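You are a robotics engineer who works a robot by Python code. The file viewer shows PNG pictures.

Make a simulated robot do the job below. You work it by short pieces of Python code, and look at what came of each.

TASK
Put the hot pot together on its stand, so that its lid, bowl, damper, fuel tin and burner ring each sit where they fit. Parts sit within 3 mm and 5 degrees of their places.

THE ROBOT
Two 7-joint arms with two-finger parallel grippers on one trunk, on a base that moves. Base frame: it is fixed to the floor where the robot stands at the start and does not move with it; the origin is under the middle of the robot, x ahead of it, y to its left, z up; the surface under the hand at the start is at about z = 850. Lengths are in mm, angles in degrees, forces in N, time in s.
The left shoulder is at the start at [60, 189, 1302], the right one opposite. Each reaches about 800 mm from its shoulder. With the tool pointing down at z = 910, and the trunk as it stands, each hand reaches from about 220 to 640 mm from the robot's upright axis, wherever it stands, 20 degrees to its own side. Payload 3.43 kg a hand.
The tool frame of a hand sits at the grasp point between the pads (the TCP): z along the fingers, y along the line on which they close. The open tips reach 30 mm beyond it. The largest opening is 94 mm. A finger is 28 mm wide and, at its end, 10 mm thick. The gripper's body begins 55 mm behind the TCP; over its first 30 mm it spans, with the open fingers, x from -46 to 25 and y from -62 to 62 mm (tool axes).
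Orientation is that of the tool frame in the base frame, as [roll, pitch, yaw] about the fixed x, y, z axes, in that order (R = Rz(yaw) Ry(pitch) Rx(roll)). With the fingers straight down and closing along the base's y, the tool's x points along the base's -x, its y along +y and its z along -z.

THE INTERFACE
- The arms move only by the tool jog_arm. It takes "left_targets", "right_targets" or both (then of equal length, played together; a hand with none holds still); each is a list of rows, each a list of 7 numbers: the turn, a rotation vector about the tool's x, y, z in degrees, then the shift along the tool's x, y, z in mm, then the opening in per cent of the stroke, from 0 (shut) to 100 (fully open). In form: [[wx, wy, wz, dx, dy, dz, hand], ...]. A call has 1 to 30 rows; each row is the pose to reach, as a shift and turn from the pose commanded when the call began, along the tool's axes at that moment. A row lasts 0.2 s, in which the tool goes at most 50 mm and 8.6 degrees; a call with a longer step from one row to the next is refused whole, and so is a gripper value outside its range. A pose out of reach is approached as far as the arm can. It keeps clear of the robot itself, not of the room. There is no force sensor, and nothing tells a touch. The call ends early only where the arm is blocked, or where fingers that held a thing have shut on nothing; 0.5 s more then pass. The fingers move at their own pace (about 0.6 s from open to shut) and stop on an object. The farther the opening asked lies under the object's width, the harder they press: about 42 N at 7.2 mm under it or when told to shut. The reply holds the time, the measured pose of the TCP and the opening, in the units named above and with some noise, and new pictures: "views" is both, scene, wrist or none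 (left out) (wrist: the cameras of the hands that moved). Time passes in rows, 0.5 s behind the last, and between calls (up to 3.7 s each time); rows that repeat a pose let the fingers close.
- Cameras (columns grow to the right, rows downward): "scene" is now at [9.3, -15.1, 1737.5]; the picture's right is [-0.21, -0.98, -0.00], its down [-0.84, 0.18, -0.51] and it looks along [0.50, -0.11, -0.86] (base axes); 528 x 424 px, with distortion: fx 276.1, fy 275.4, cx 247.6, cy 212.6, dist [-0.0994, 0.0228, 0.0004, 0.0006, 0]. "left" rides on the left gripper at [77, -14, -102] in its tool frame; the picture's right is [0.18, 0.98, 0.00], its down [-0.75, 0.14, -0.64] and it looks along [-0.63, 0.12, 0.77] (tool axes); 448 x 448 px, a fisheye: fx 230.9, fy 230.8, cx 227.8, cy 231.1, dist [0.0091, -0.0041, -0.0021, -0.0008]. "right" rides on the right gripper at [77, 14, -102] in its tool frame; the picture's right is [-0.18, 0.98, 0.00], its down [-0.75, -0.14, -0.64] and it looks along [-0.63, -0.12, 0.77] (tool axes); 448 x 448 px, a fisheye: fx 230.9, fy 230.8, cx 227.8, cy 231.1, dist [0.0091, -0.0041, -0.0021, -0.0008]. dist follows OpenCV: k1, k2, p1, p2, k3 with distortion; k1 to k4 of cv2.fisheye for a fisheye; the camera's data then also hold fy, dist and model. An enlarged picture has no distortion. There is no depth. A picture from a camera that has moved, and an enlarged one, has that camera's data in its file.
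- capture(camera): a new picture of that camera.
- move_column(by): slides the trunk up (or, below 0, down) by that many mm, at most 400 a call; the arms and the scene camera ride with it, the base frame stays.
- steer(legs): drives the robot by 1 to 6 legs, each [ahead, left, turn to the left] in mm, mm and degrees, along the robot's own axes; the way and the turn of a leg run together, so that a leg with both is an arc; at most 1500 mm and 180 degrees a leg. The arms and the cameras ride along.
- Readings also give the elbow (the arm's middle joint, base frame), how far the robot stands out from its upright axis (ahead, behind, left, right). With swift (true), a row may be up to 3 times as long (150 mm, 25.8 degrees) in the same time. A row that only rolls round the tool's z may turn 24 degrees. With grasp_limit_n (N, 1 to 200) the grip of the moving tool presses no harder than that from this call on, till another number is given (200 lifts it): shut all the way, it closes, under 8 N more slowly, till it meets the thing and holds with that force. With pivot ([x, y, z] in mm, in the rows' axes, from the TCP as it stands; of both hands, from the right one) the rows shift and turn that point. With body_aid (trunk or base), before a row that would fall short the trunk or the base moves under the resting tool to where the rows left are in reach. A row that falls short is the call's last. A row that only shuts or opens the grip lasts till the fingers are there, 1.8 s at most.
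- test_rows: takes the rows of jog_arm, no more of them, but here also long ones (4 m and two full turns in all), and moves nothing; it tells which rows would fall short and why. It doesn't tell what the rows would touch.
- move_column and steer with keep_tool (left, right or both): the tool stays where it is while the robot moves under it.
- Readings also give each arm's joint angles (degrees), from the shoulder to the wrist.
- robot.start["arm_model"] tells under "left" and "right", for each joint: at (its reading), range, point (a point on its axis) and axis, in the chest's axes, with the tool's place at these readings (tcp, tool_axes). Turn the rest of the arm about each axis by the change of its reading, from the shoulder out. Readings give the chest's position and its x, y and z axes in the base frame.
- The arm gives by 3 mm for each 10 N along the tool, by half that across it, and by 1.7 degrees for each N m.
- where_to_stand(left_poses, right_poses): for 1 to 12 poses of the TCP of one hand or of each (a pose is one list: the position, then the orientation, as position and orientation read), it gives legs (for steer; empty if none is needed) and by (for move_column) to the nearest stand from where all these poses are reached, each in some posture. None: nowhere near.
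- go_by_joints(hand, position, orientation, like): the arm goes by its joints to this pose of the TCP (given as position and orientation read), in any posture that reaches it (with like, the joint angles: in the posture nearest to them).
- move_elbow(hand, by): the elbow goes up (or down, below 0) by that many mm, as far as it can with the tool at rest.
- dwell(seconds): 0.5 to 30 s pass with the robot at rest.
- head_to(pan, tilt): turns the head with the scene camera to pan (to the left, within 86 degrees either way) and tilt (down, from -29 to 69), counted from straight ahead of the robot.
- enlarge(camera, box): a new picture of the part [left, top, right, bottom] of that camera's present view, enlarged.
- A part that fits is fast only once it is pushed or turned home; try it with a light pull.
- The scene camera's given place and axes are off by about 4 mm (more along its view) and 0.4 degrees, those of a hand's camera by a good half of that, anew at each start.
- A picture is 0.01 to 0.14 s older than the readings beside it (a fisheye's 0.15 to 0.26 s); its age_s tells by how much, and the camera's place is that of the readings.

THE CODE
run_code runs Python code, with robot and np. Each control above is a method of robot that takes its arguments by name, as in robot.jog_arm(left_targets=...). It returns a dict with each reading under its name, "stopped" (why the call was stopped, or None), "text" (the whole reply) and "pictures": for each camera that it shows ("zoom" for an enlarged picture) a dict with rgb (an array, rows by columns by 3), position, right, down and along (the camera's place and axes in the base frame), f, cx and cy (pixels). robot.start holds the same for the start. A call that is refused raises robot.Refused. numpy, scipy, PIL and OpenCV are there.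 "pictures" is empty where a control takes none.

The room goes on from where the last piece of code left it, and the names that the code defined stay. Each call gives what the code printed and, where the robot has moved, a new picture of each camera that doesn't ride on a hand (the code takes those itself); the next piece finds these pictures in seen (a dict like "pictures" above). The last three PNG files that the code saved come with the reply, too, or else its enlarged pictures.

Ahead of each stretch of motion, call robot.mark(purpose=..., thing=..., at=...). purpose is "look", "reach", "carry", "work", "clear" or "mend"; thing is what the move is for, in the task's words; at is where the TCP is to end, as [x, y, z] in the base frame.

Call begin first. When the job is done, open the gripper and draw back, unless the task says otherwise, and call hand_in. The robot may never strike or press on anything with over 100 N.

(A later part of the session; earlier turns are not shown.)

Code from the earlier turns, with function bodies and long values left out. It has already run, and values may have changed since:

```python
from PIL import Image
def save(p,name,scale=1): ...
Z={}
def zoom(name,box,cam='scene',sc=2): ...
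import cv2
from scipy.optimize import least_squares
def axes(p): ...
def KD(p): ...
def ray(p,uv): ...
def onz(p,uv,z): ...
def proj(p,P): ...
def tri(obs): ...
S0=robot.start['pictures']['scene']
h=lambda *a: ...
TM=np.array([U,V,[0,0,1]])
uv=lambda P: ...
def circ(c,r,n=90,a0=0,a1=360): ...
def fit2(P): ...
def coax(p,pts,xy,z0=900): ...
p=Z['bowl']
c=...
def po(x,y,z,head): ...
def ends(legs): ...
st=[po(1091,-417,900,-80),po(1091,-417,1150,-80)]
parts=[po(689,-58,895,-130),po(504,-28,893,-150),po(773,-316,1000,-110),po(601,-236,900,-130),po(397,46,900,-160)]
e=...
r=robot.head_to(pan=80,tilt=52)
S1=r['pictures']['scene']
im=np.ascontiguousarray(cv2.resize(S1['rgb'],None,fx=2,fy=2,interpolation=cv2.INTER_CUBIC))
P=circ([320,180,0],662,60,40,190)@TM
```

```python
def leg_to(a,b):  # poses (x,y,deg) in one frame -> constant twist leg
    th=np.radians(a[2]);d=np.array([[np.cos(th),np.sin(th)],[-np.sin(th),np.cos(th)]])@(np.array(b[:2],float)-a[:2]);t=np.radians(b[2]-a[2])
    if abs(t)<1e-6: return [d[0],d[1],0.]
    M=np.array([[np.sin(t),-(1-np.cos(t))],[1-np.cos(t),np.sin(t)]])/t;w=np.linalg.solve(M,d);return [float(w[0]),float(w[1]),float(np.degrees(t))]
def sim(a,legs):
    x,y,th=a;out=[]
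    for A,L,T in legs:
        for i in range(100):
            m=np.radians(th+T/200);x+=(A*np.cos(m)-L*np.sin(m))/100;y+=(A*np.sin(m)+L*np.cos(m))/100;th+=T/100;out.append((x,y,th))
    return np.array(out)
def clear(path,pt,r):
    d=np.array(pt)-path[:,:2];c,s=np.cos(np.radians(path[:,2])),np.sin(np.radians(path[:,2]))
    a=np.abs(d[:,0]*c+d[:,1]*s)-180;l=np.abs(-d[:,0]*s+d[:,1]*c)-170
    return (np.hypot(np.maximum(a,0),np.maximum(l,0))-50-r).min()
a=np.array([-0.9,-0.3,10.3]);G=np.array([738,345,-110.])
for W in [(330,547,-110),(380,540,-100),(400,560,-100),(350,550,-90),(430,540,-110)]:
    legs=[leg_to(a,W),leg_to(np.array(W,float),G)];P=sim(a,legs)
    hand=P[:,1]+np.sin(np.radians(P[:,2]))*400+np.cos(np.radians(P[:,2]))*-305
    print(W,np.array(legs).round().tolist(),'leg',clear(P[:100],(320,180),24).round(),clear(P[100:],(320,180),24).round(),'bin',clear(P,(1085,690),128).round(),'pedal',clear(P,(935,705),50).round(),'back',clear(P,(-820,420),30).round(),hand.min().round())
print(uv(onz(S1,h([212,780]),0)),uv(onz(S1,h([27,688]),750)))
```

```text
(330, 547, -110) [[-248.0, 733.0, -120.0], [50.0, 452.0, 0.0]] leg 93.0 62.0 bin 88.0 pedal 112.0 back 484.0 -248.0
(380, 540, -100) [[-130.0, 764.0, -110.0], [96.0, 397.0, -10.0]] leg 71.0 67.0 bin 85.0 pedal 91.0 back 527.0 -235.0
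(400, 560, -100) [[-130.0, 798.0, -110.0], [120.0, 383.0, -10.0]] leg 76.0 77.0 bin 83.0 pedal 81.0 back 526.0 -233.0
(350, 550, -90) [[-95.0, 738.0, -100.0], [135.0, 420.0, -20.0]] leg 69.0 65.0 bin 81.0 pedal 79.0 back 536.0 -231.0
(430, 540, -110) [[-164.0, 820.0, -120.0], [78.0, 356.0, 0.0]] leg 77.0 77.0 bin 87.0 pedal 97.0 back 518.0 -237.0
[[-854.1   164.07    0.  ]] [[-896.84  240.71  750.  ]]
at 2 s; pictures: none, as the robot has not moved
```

```python
W=np.array([430,540,-110.])
def tcp_at(Wp,rel=(404,89,1137)):
    t=np.radians(Wp[2]);return (np.array([Wp[0]+rel[0]*np.cos(t)-rel[1]*np.sin(t),Wp[1]+rel[0]*np.sin(t)+rel[1]*np.cos(t),rel[2]])@TM).round().tolist()
robot.mark(purpose='reach',thing='fuel tin',at=tcp_at(W))
robot.head_to(pan=28,tilt=58)
r=robot.steer(legs=[leg_to(a,W)]);print(r['text'],r['stopped']);S2=r['pictures']['scene']
b=r['robot x, y, heading'];print(uv([b[0],b[1],0]),b[2]+10.7)
save(S2,'a.png',2)
L2=robot.capture(camera='left')['pictures']['left'];save(L2,'b.png',2)
R2=robot.capture(camera='right')['pictures']['right'];save(R2,'c.png',2)
```

```text
time_s: 9.3
left_position: [381.1, 53.2, 1139.1]
left_orientation: [179.9, 0.0, 58.1]
left_grip_width: 94.1
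left_joint angles: [-16.3, 20.9, 17.4, 109.1, 0.0, 32.7, 16.3]
left_elbow: [514.0, 170.7, 1552.5]
right_position: [117.6, 258.4, 1078.8]
right_orientation: [179.9, -0.1, 58.0]
right_grip_width: 93.9
right_joint angles: [10.0, 21.7, 25.0, 115.7, 0.1, 17.6, -10.0]
right_elbow: [196.4, 343.3, 1534.9]
trunk travel left (down, up): [-874.0, 116.0]
robot x, y, heading: [519.8, 443.6, -122.1]
stands out: [456.0, 257.0, 269.0, 306.0]
chest position: [518.6, 441.7, 1300.7]
chest axes: [[-0.5287, -0.8488, -0.0018], [0.8488, -0.5287, 0.0009], [-0.0017, -0.001, 1.0]]
head pan, tilt: [28.0, 58.0]
cut short: leg 1 None
[428.4 532.4   0. ] -111.39999999999999
at 9 s; pictures: scene, a.png, b.png, c.png
```

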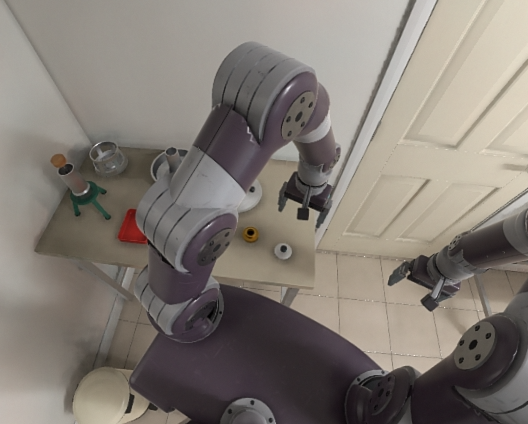

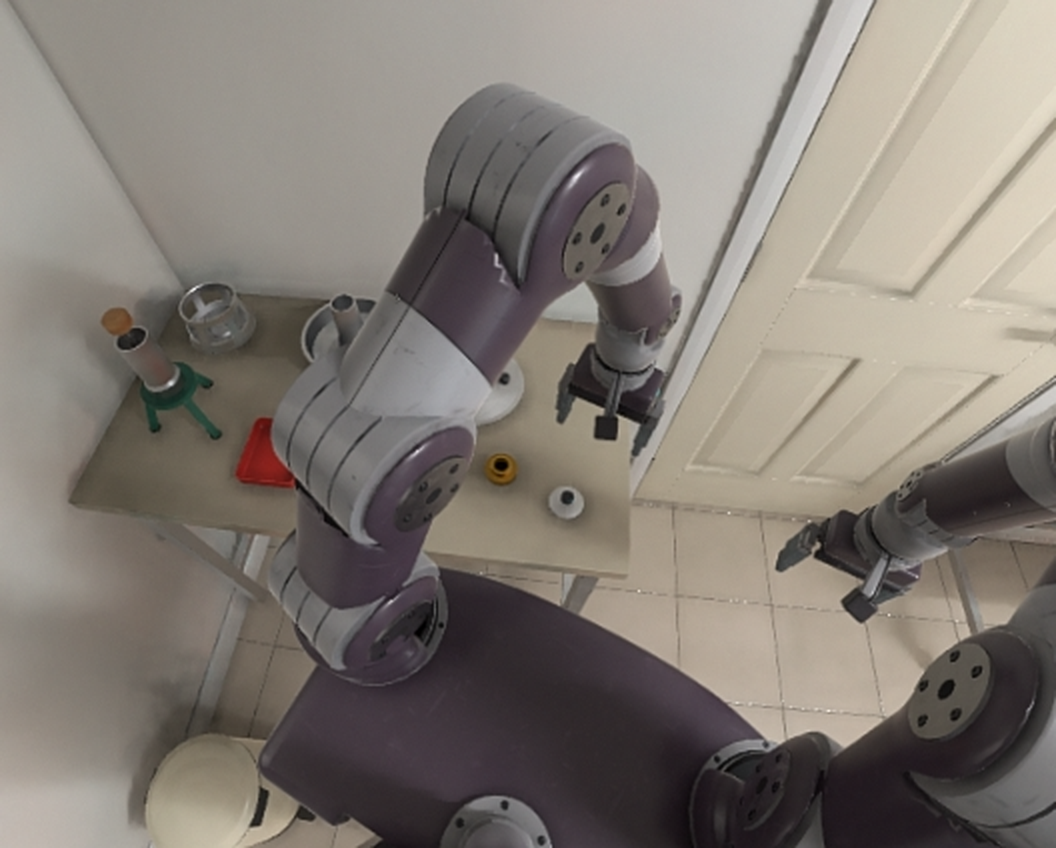

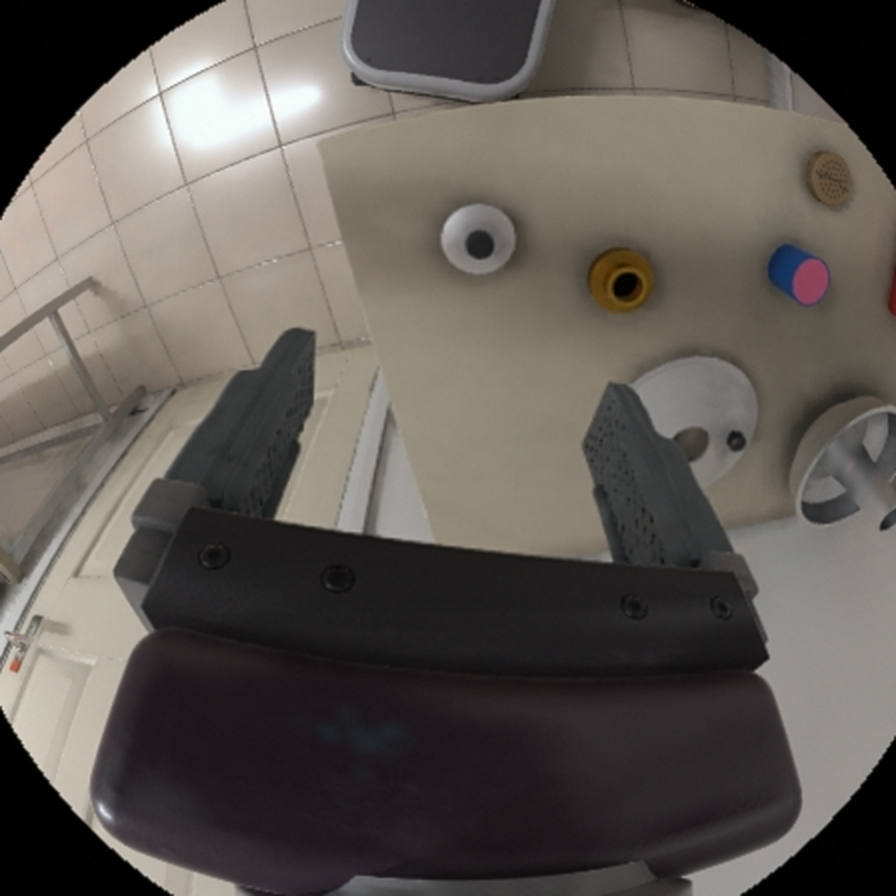

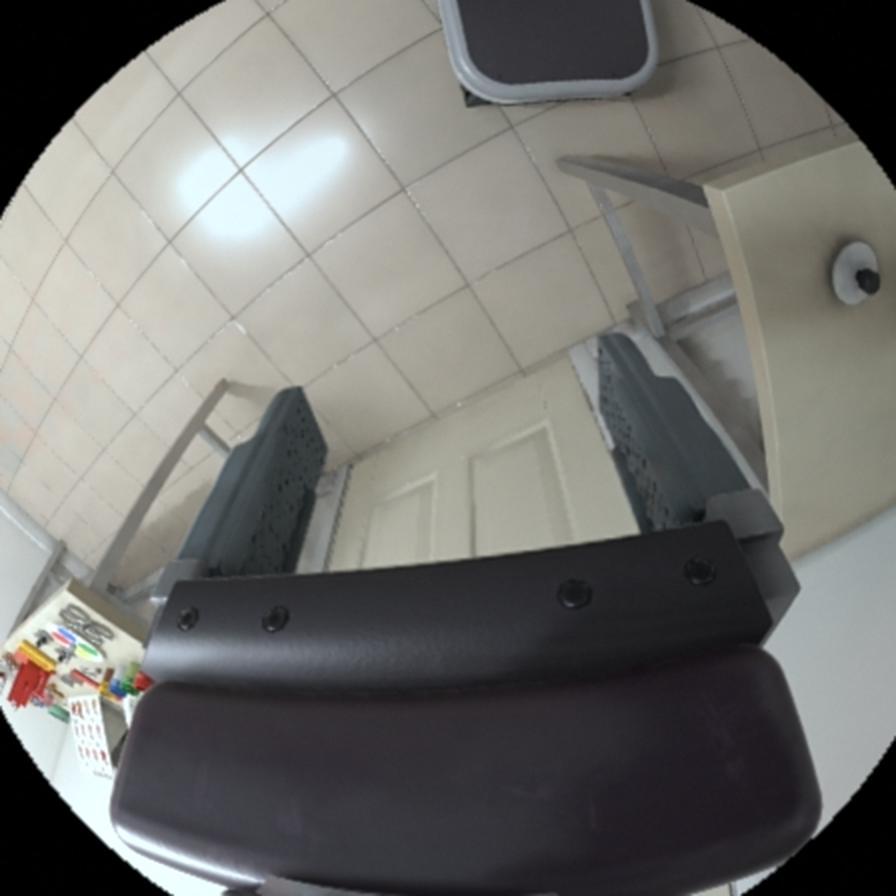

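```python
def zat(name,cam,c,r,z0,z1,full=None,minw=None):
    if full is None: full=robot.capture(camera=cam)['pictures'][cam]
    q=proj(full,np.r_[circ([c[0],c[1],z0],r),circ([c[0],c[1],z1],r)]);lo=q.min(0);hi=q.max(0);H,Wd=full['rgb'].shape[:2]
    m=(lo+hi)/2;s=np.maximum((hi-lo)/2,np.array([Wd,H])/14)
    box=[max(0,m[0]-s[0]),max(0,m[1]-s[1]),min(Wd-1,m[0]+s[0]),min(H-1,m[1]+s[1])]
    z=robot.enlarge(camera=cam,box=[int(round(x)) for x in box])['pictures']['zoom'];z['cam']=cam;Z[name]=z;return z
def sheet(names,fn,sc=1.5,cols=3,ims=None):
    ims=ims or [cv2.resize(np.asarray(Z[n]['rgb']),None,fx=sc,fy=sc,interpolation=cv2.INTER_CUBIC) for n in names]
    H=max(i.shape[0] for i in ims);Wd=max(i.shape[1] for i in ims);cols=min(cols,len(ims));rows=-(-len(ims)//cols);o=np.zeros((H*rows,Wd*cols,3),np.uint8)
    for k,i in enumerate(ims):
        i=np.ascontiguousarray(i);cv2.putText(i,names[k],(5,18),0,.6,(255,255,0),1);o[k//cols*H:k//cols*H+i.shape[0],k%cols*Wd:k%cols*Wd+i.shape[1]]=i
    Image.fromarray(o).save(fn)
for n in ['stand','bowl','tin','lid','damper','other']: Z[n]['cam']='scene'
C=dict(stand=[1091,-417.3],bowl=[773,-316],tin=[689.5,-57.7],ring=[504.4,-27.8],damper=[397.3,46.6],lid=[545,-225])
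zat('s2_stand','scene',C['stand'],85,850,935,S2);zat('s2_bowl','scene',C['bowl'],110,850,1010,S2);zat('s2_rd','scene',[450,10],105,850,890,S2)
zat('l2_damper','left',C['damper'],40,850,890,L2);zat('l2_ring','left',C['ring'],40,850,880,L2);zat('l2_tin','left',C['tin'],36,850,895,L2);zat('l2_lid','left',C['lid'],105,850,880,L2);zat('l2_bowl','left',C['bowl'],100,850,940,L2);zat('r2_damper','right',C['damper'],40,850,890,R2)
sheet(['s2_stand','s2_bowl','s2_rd'],'a.png',1.5,2);sheet(['l2_damper','l2_ring','l2_tin','l2_lid','l2_bowl','r2_damper'],'b.png',1.3)
for n in ['l2_damper','l2_ring','l2_tin']: print(Z[n]['position'],Z[n]['along'].tolist())
```

```text
[ 409.1  125.7 1238.2] [-0.2306, -0.5975, -0.7681]
[ 409.1  125.7 1238.2] [-0.2306, -0.5975, -0.7681]
[ 409.1  125.7 1238.2] [-0.2306, -0.5975, -0.7681]
at 9 s; pictures: a.png, b.png
```

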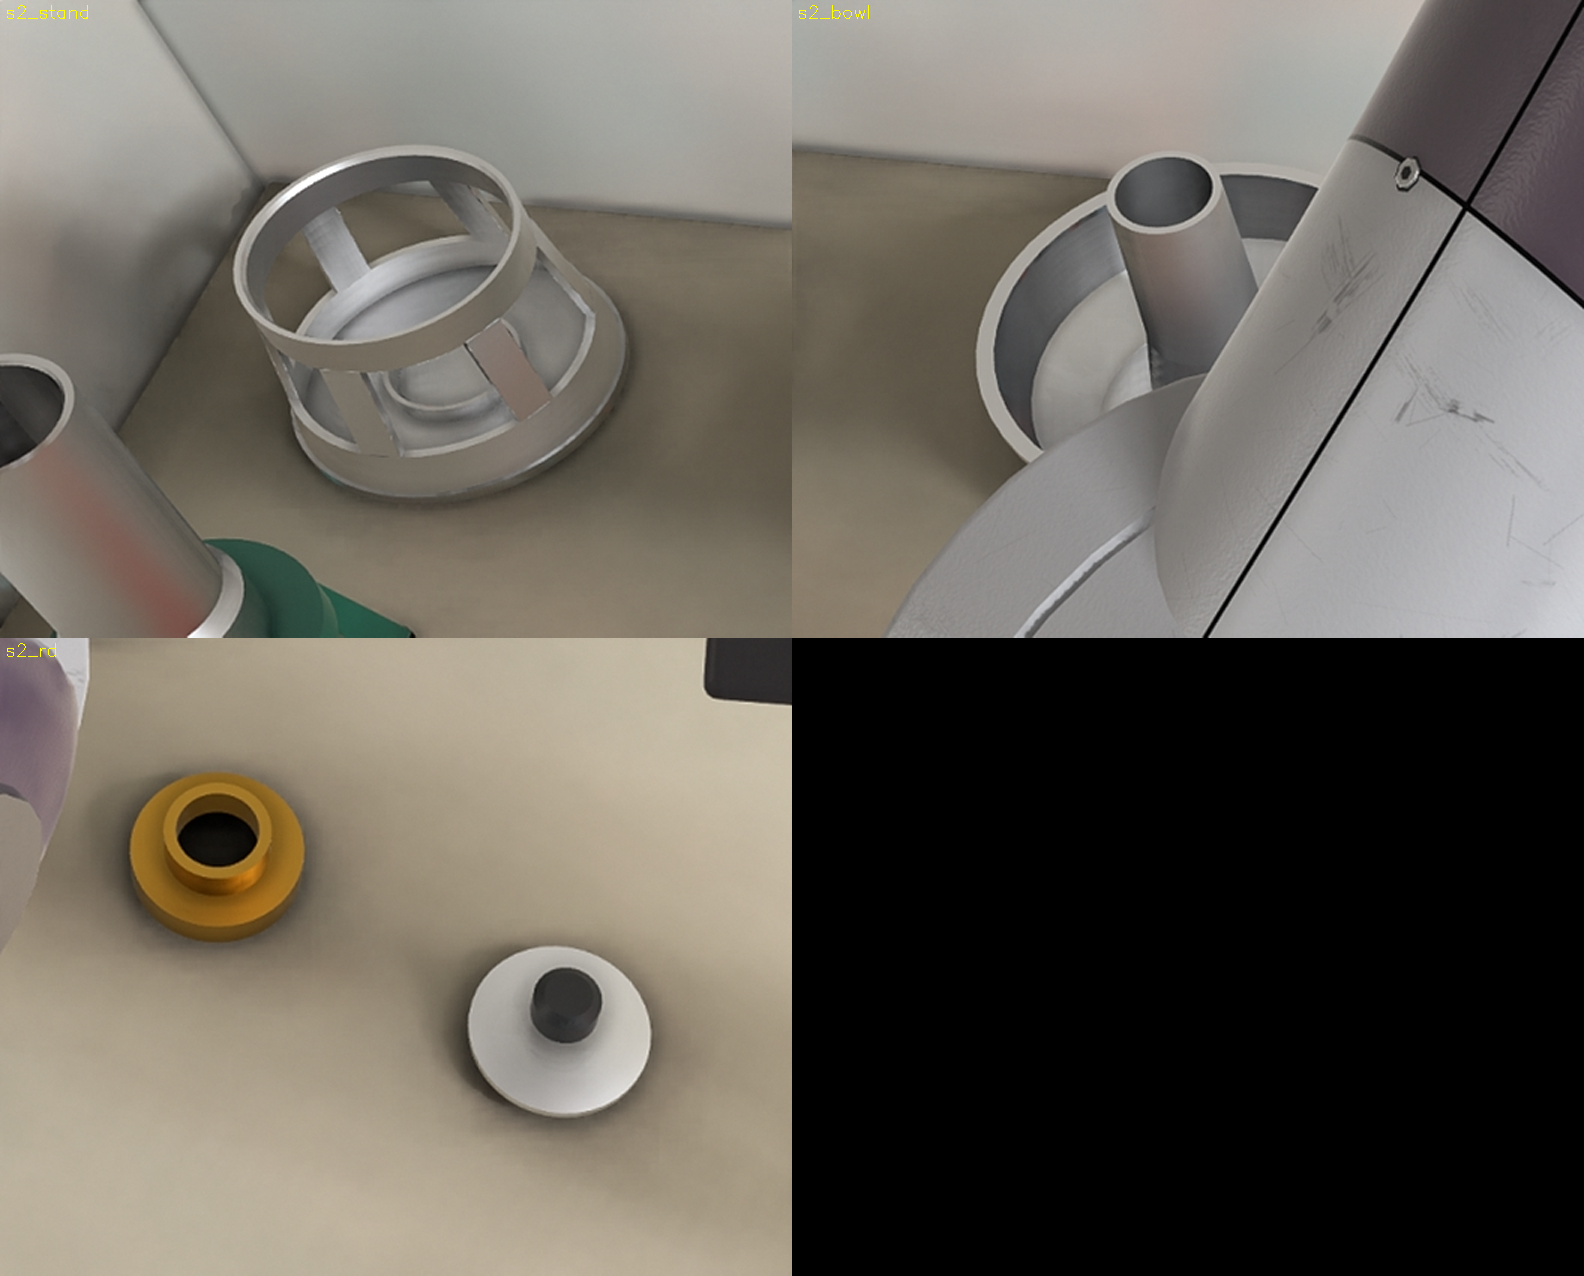

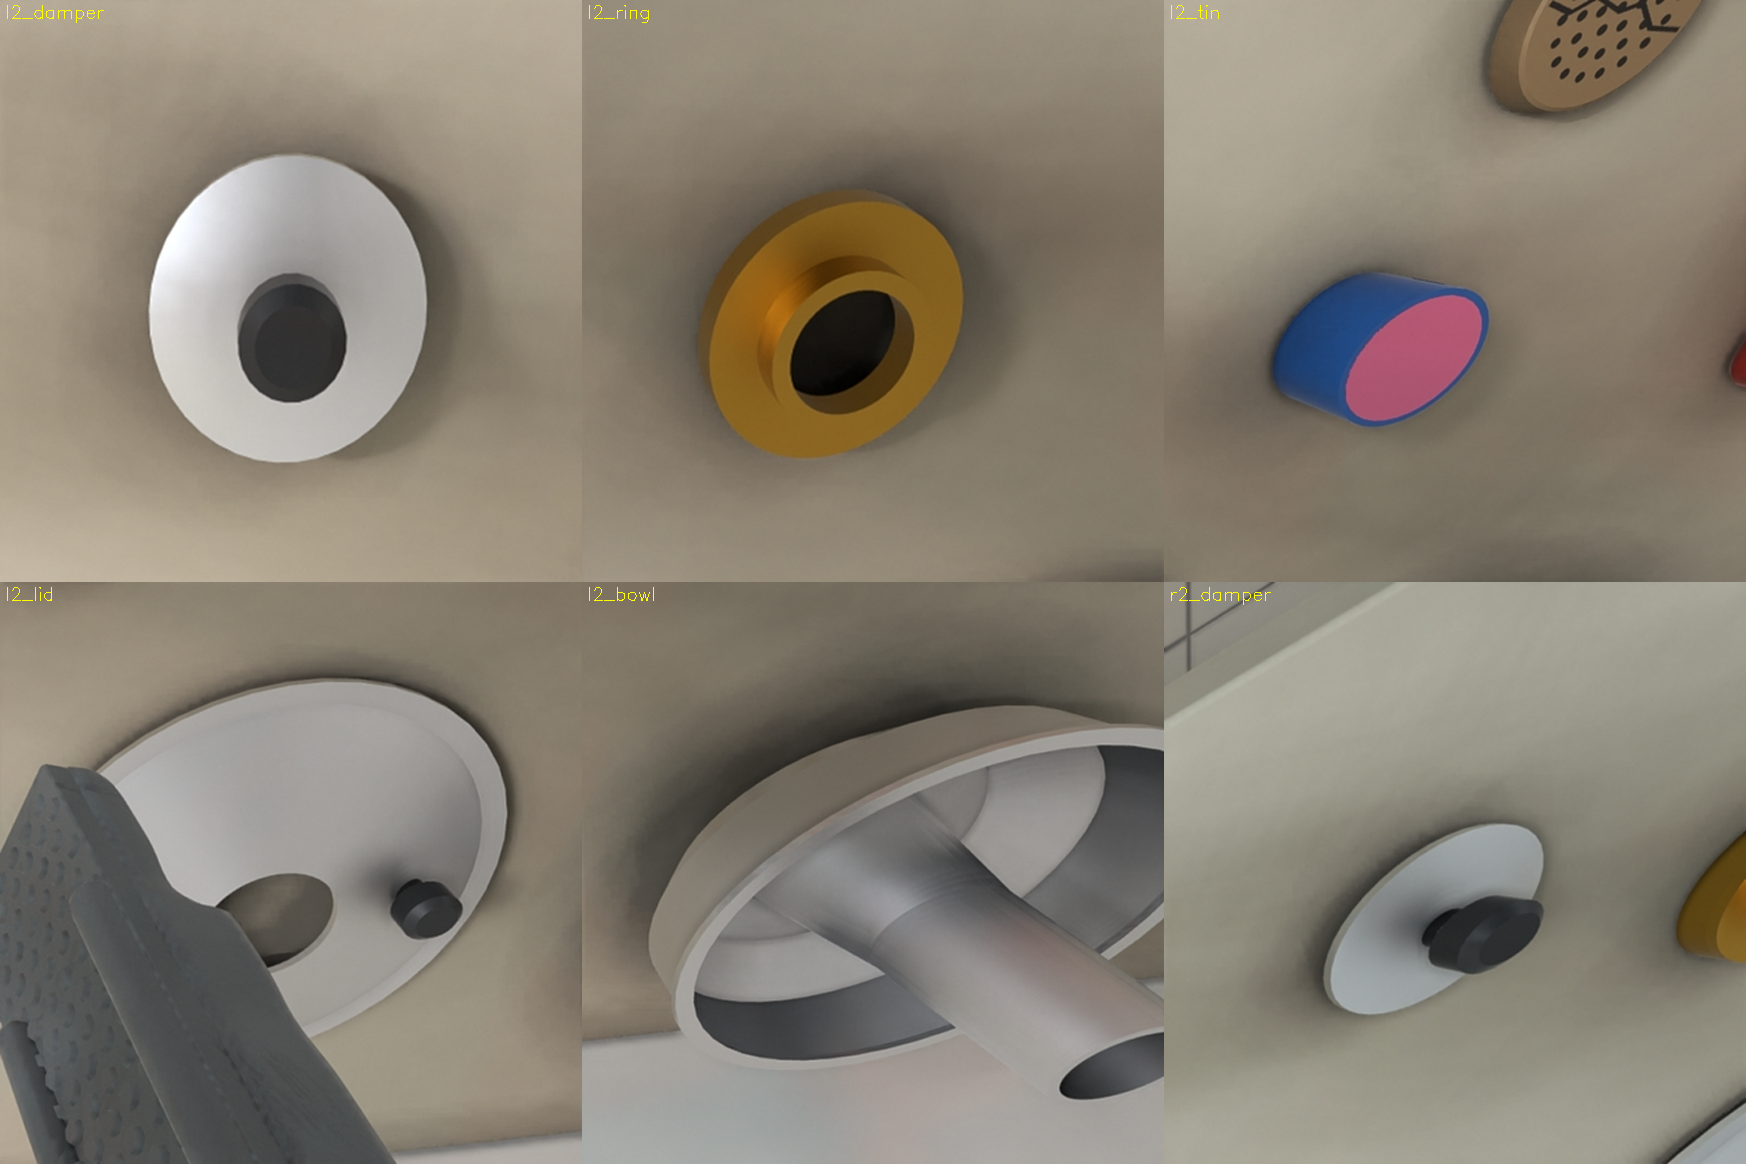

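```python
G=np.array([738,337,-110.])
a2=np.array([*uv([b[0],b[1],0])[:2],b[2]+10.7])
robot.mark(purpose='reach',thing='fuel tin',at=tcp_at(G))
lg=leg_to(a2,G);print(lg)
r=robot.steer(legs=[lg]);print(r['text'],r['stopped']);S3=r['pictures']['scene'];RD=r
b=r['robot x, y, heading'];print(uv([b[0],b[1],0]),b[2]+10.7)
L3=robot.capture(camera='left')['pictures']['left'];save(L3,'b.png',2)
rr=robot.capture(camera='right');R3=rr['pictures']['right'];save(R3,'c.png',2);print(rr.keys())
```

```text
[73.34869189164922, 358.68976375028, 1.3999999999999915]
time_s: 12.3
left_position: [661.8, -200.6, 1137.7]
left_orientation: [180.0, -0.1, 59.5]
left_grip_width: 94.1
left_joint angles: [-16.3, 20.8, 17.4, 109.1, 0.0, 32.7, 16.3]
left_elbow: [791.4, -80.3, 1554.6]
right_position: [393.1, -1.9, 1079.2]
right_orientation: [180.0, 0.0, 59.6]
right_grip_width: 93.9
right_joint angles: [9.9, 21.7, 25.0, 115.8, 0.0, 17.6, -10.0]
right_elbow: [470.8, 87.7, 1534.7]
trunk travel left (down, up): [-874.0, 116.0]
robot x, y, heading: [790.0, 190.4, -120.7]
stands out: [455.0, 261.0, 270.0, 305.0]
chest position: [789.9, 191.3, 1303.4]
chest axes: [[-0.5084, -0.8611, -0.0016], [0.8611, -0.5084, 0.0002], [-0.001, -0.0013, 1.0]]
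head pan, tilt: [28.0, 58.0] None
[740.91 333.77   0.  ] -110.0
dict_keys(['stopped', 'text', 'taken', 'pictures'])
at 12 s; pictures: scene, b.png, c.png
```

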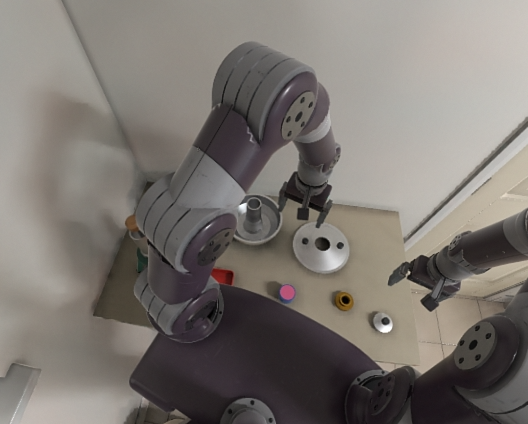

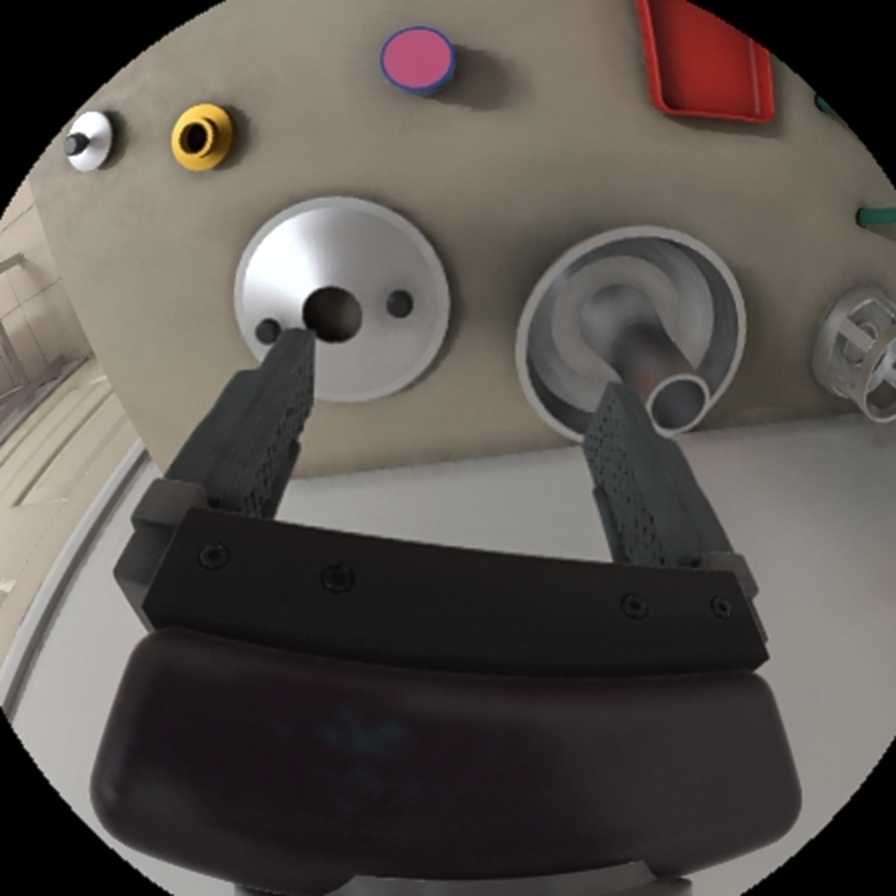

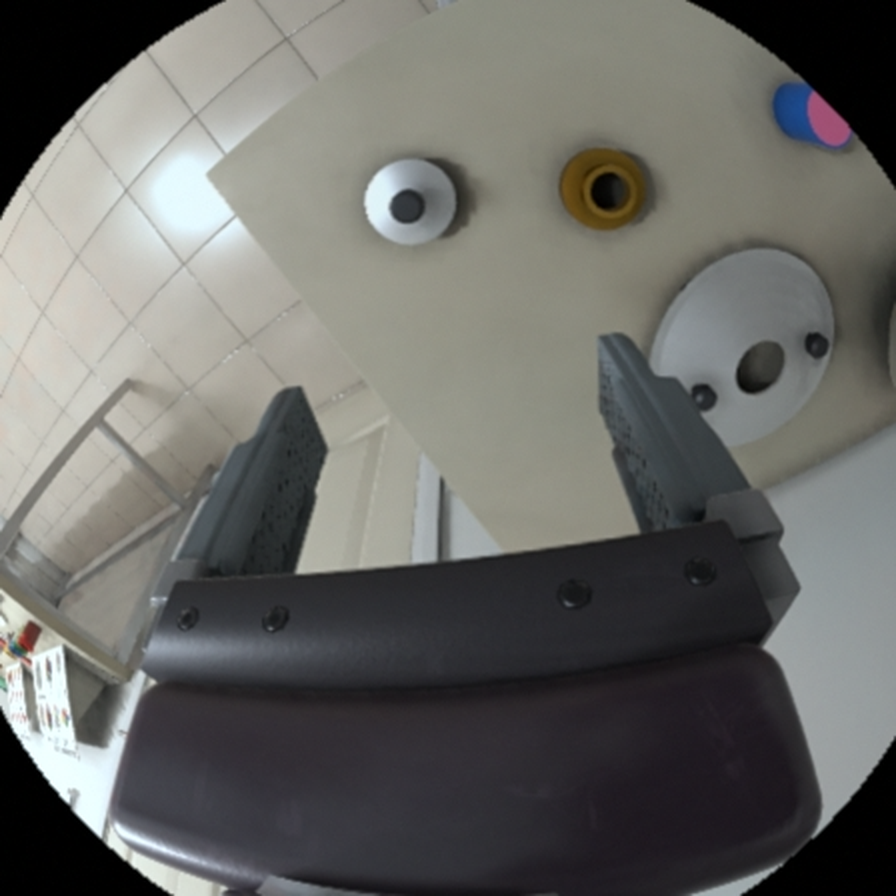

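```python
SZ=dict(stand=(80,850,935),bowl=(104,880,985),tin=(34,850,895),ring=(36,850,878),damper=(36,850,890),lid=(106,850,880))
for k in ['bowl','tin','ring','damper','lid']: zat('s3_'+k,'scene',C[k],*SZ[k],S3)
for k in ['bowl','tin','ring','damper','lid','stand']: zat('l3_'+k,'left',C[k],*SZ[k],L3)
for k in ['ring','damper','lid']: zat('r3_'+k,'right',C[k],*SZ[k],R3)
zat('s3_hand','scene',[662,-200],75,1100,1240,S3);zat('s3_rhand','scene',[393,-2],70,1045,1150,S3);zat('r3_knob','right',[603,-237],20,860,890,R3)
sheet(['s3_bowl','s3_tin','s3_ring','s3_damper','s3_lid','s3_hand'],'a.png',1.2);sheet(['l3_bowl','l3_tin','l3_ring','l3_damper','l3_lid','l3_stand'],'b.png',1.3);sheet(['r3_ring','r3_damper','r3_lid','r3_knob','s3_rhand'],'c.png',1.2)
```

```text
at 12 s; pictures: a.png, b.png, c.png
```

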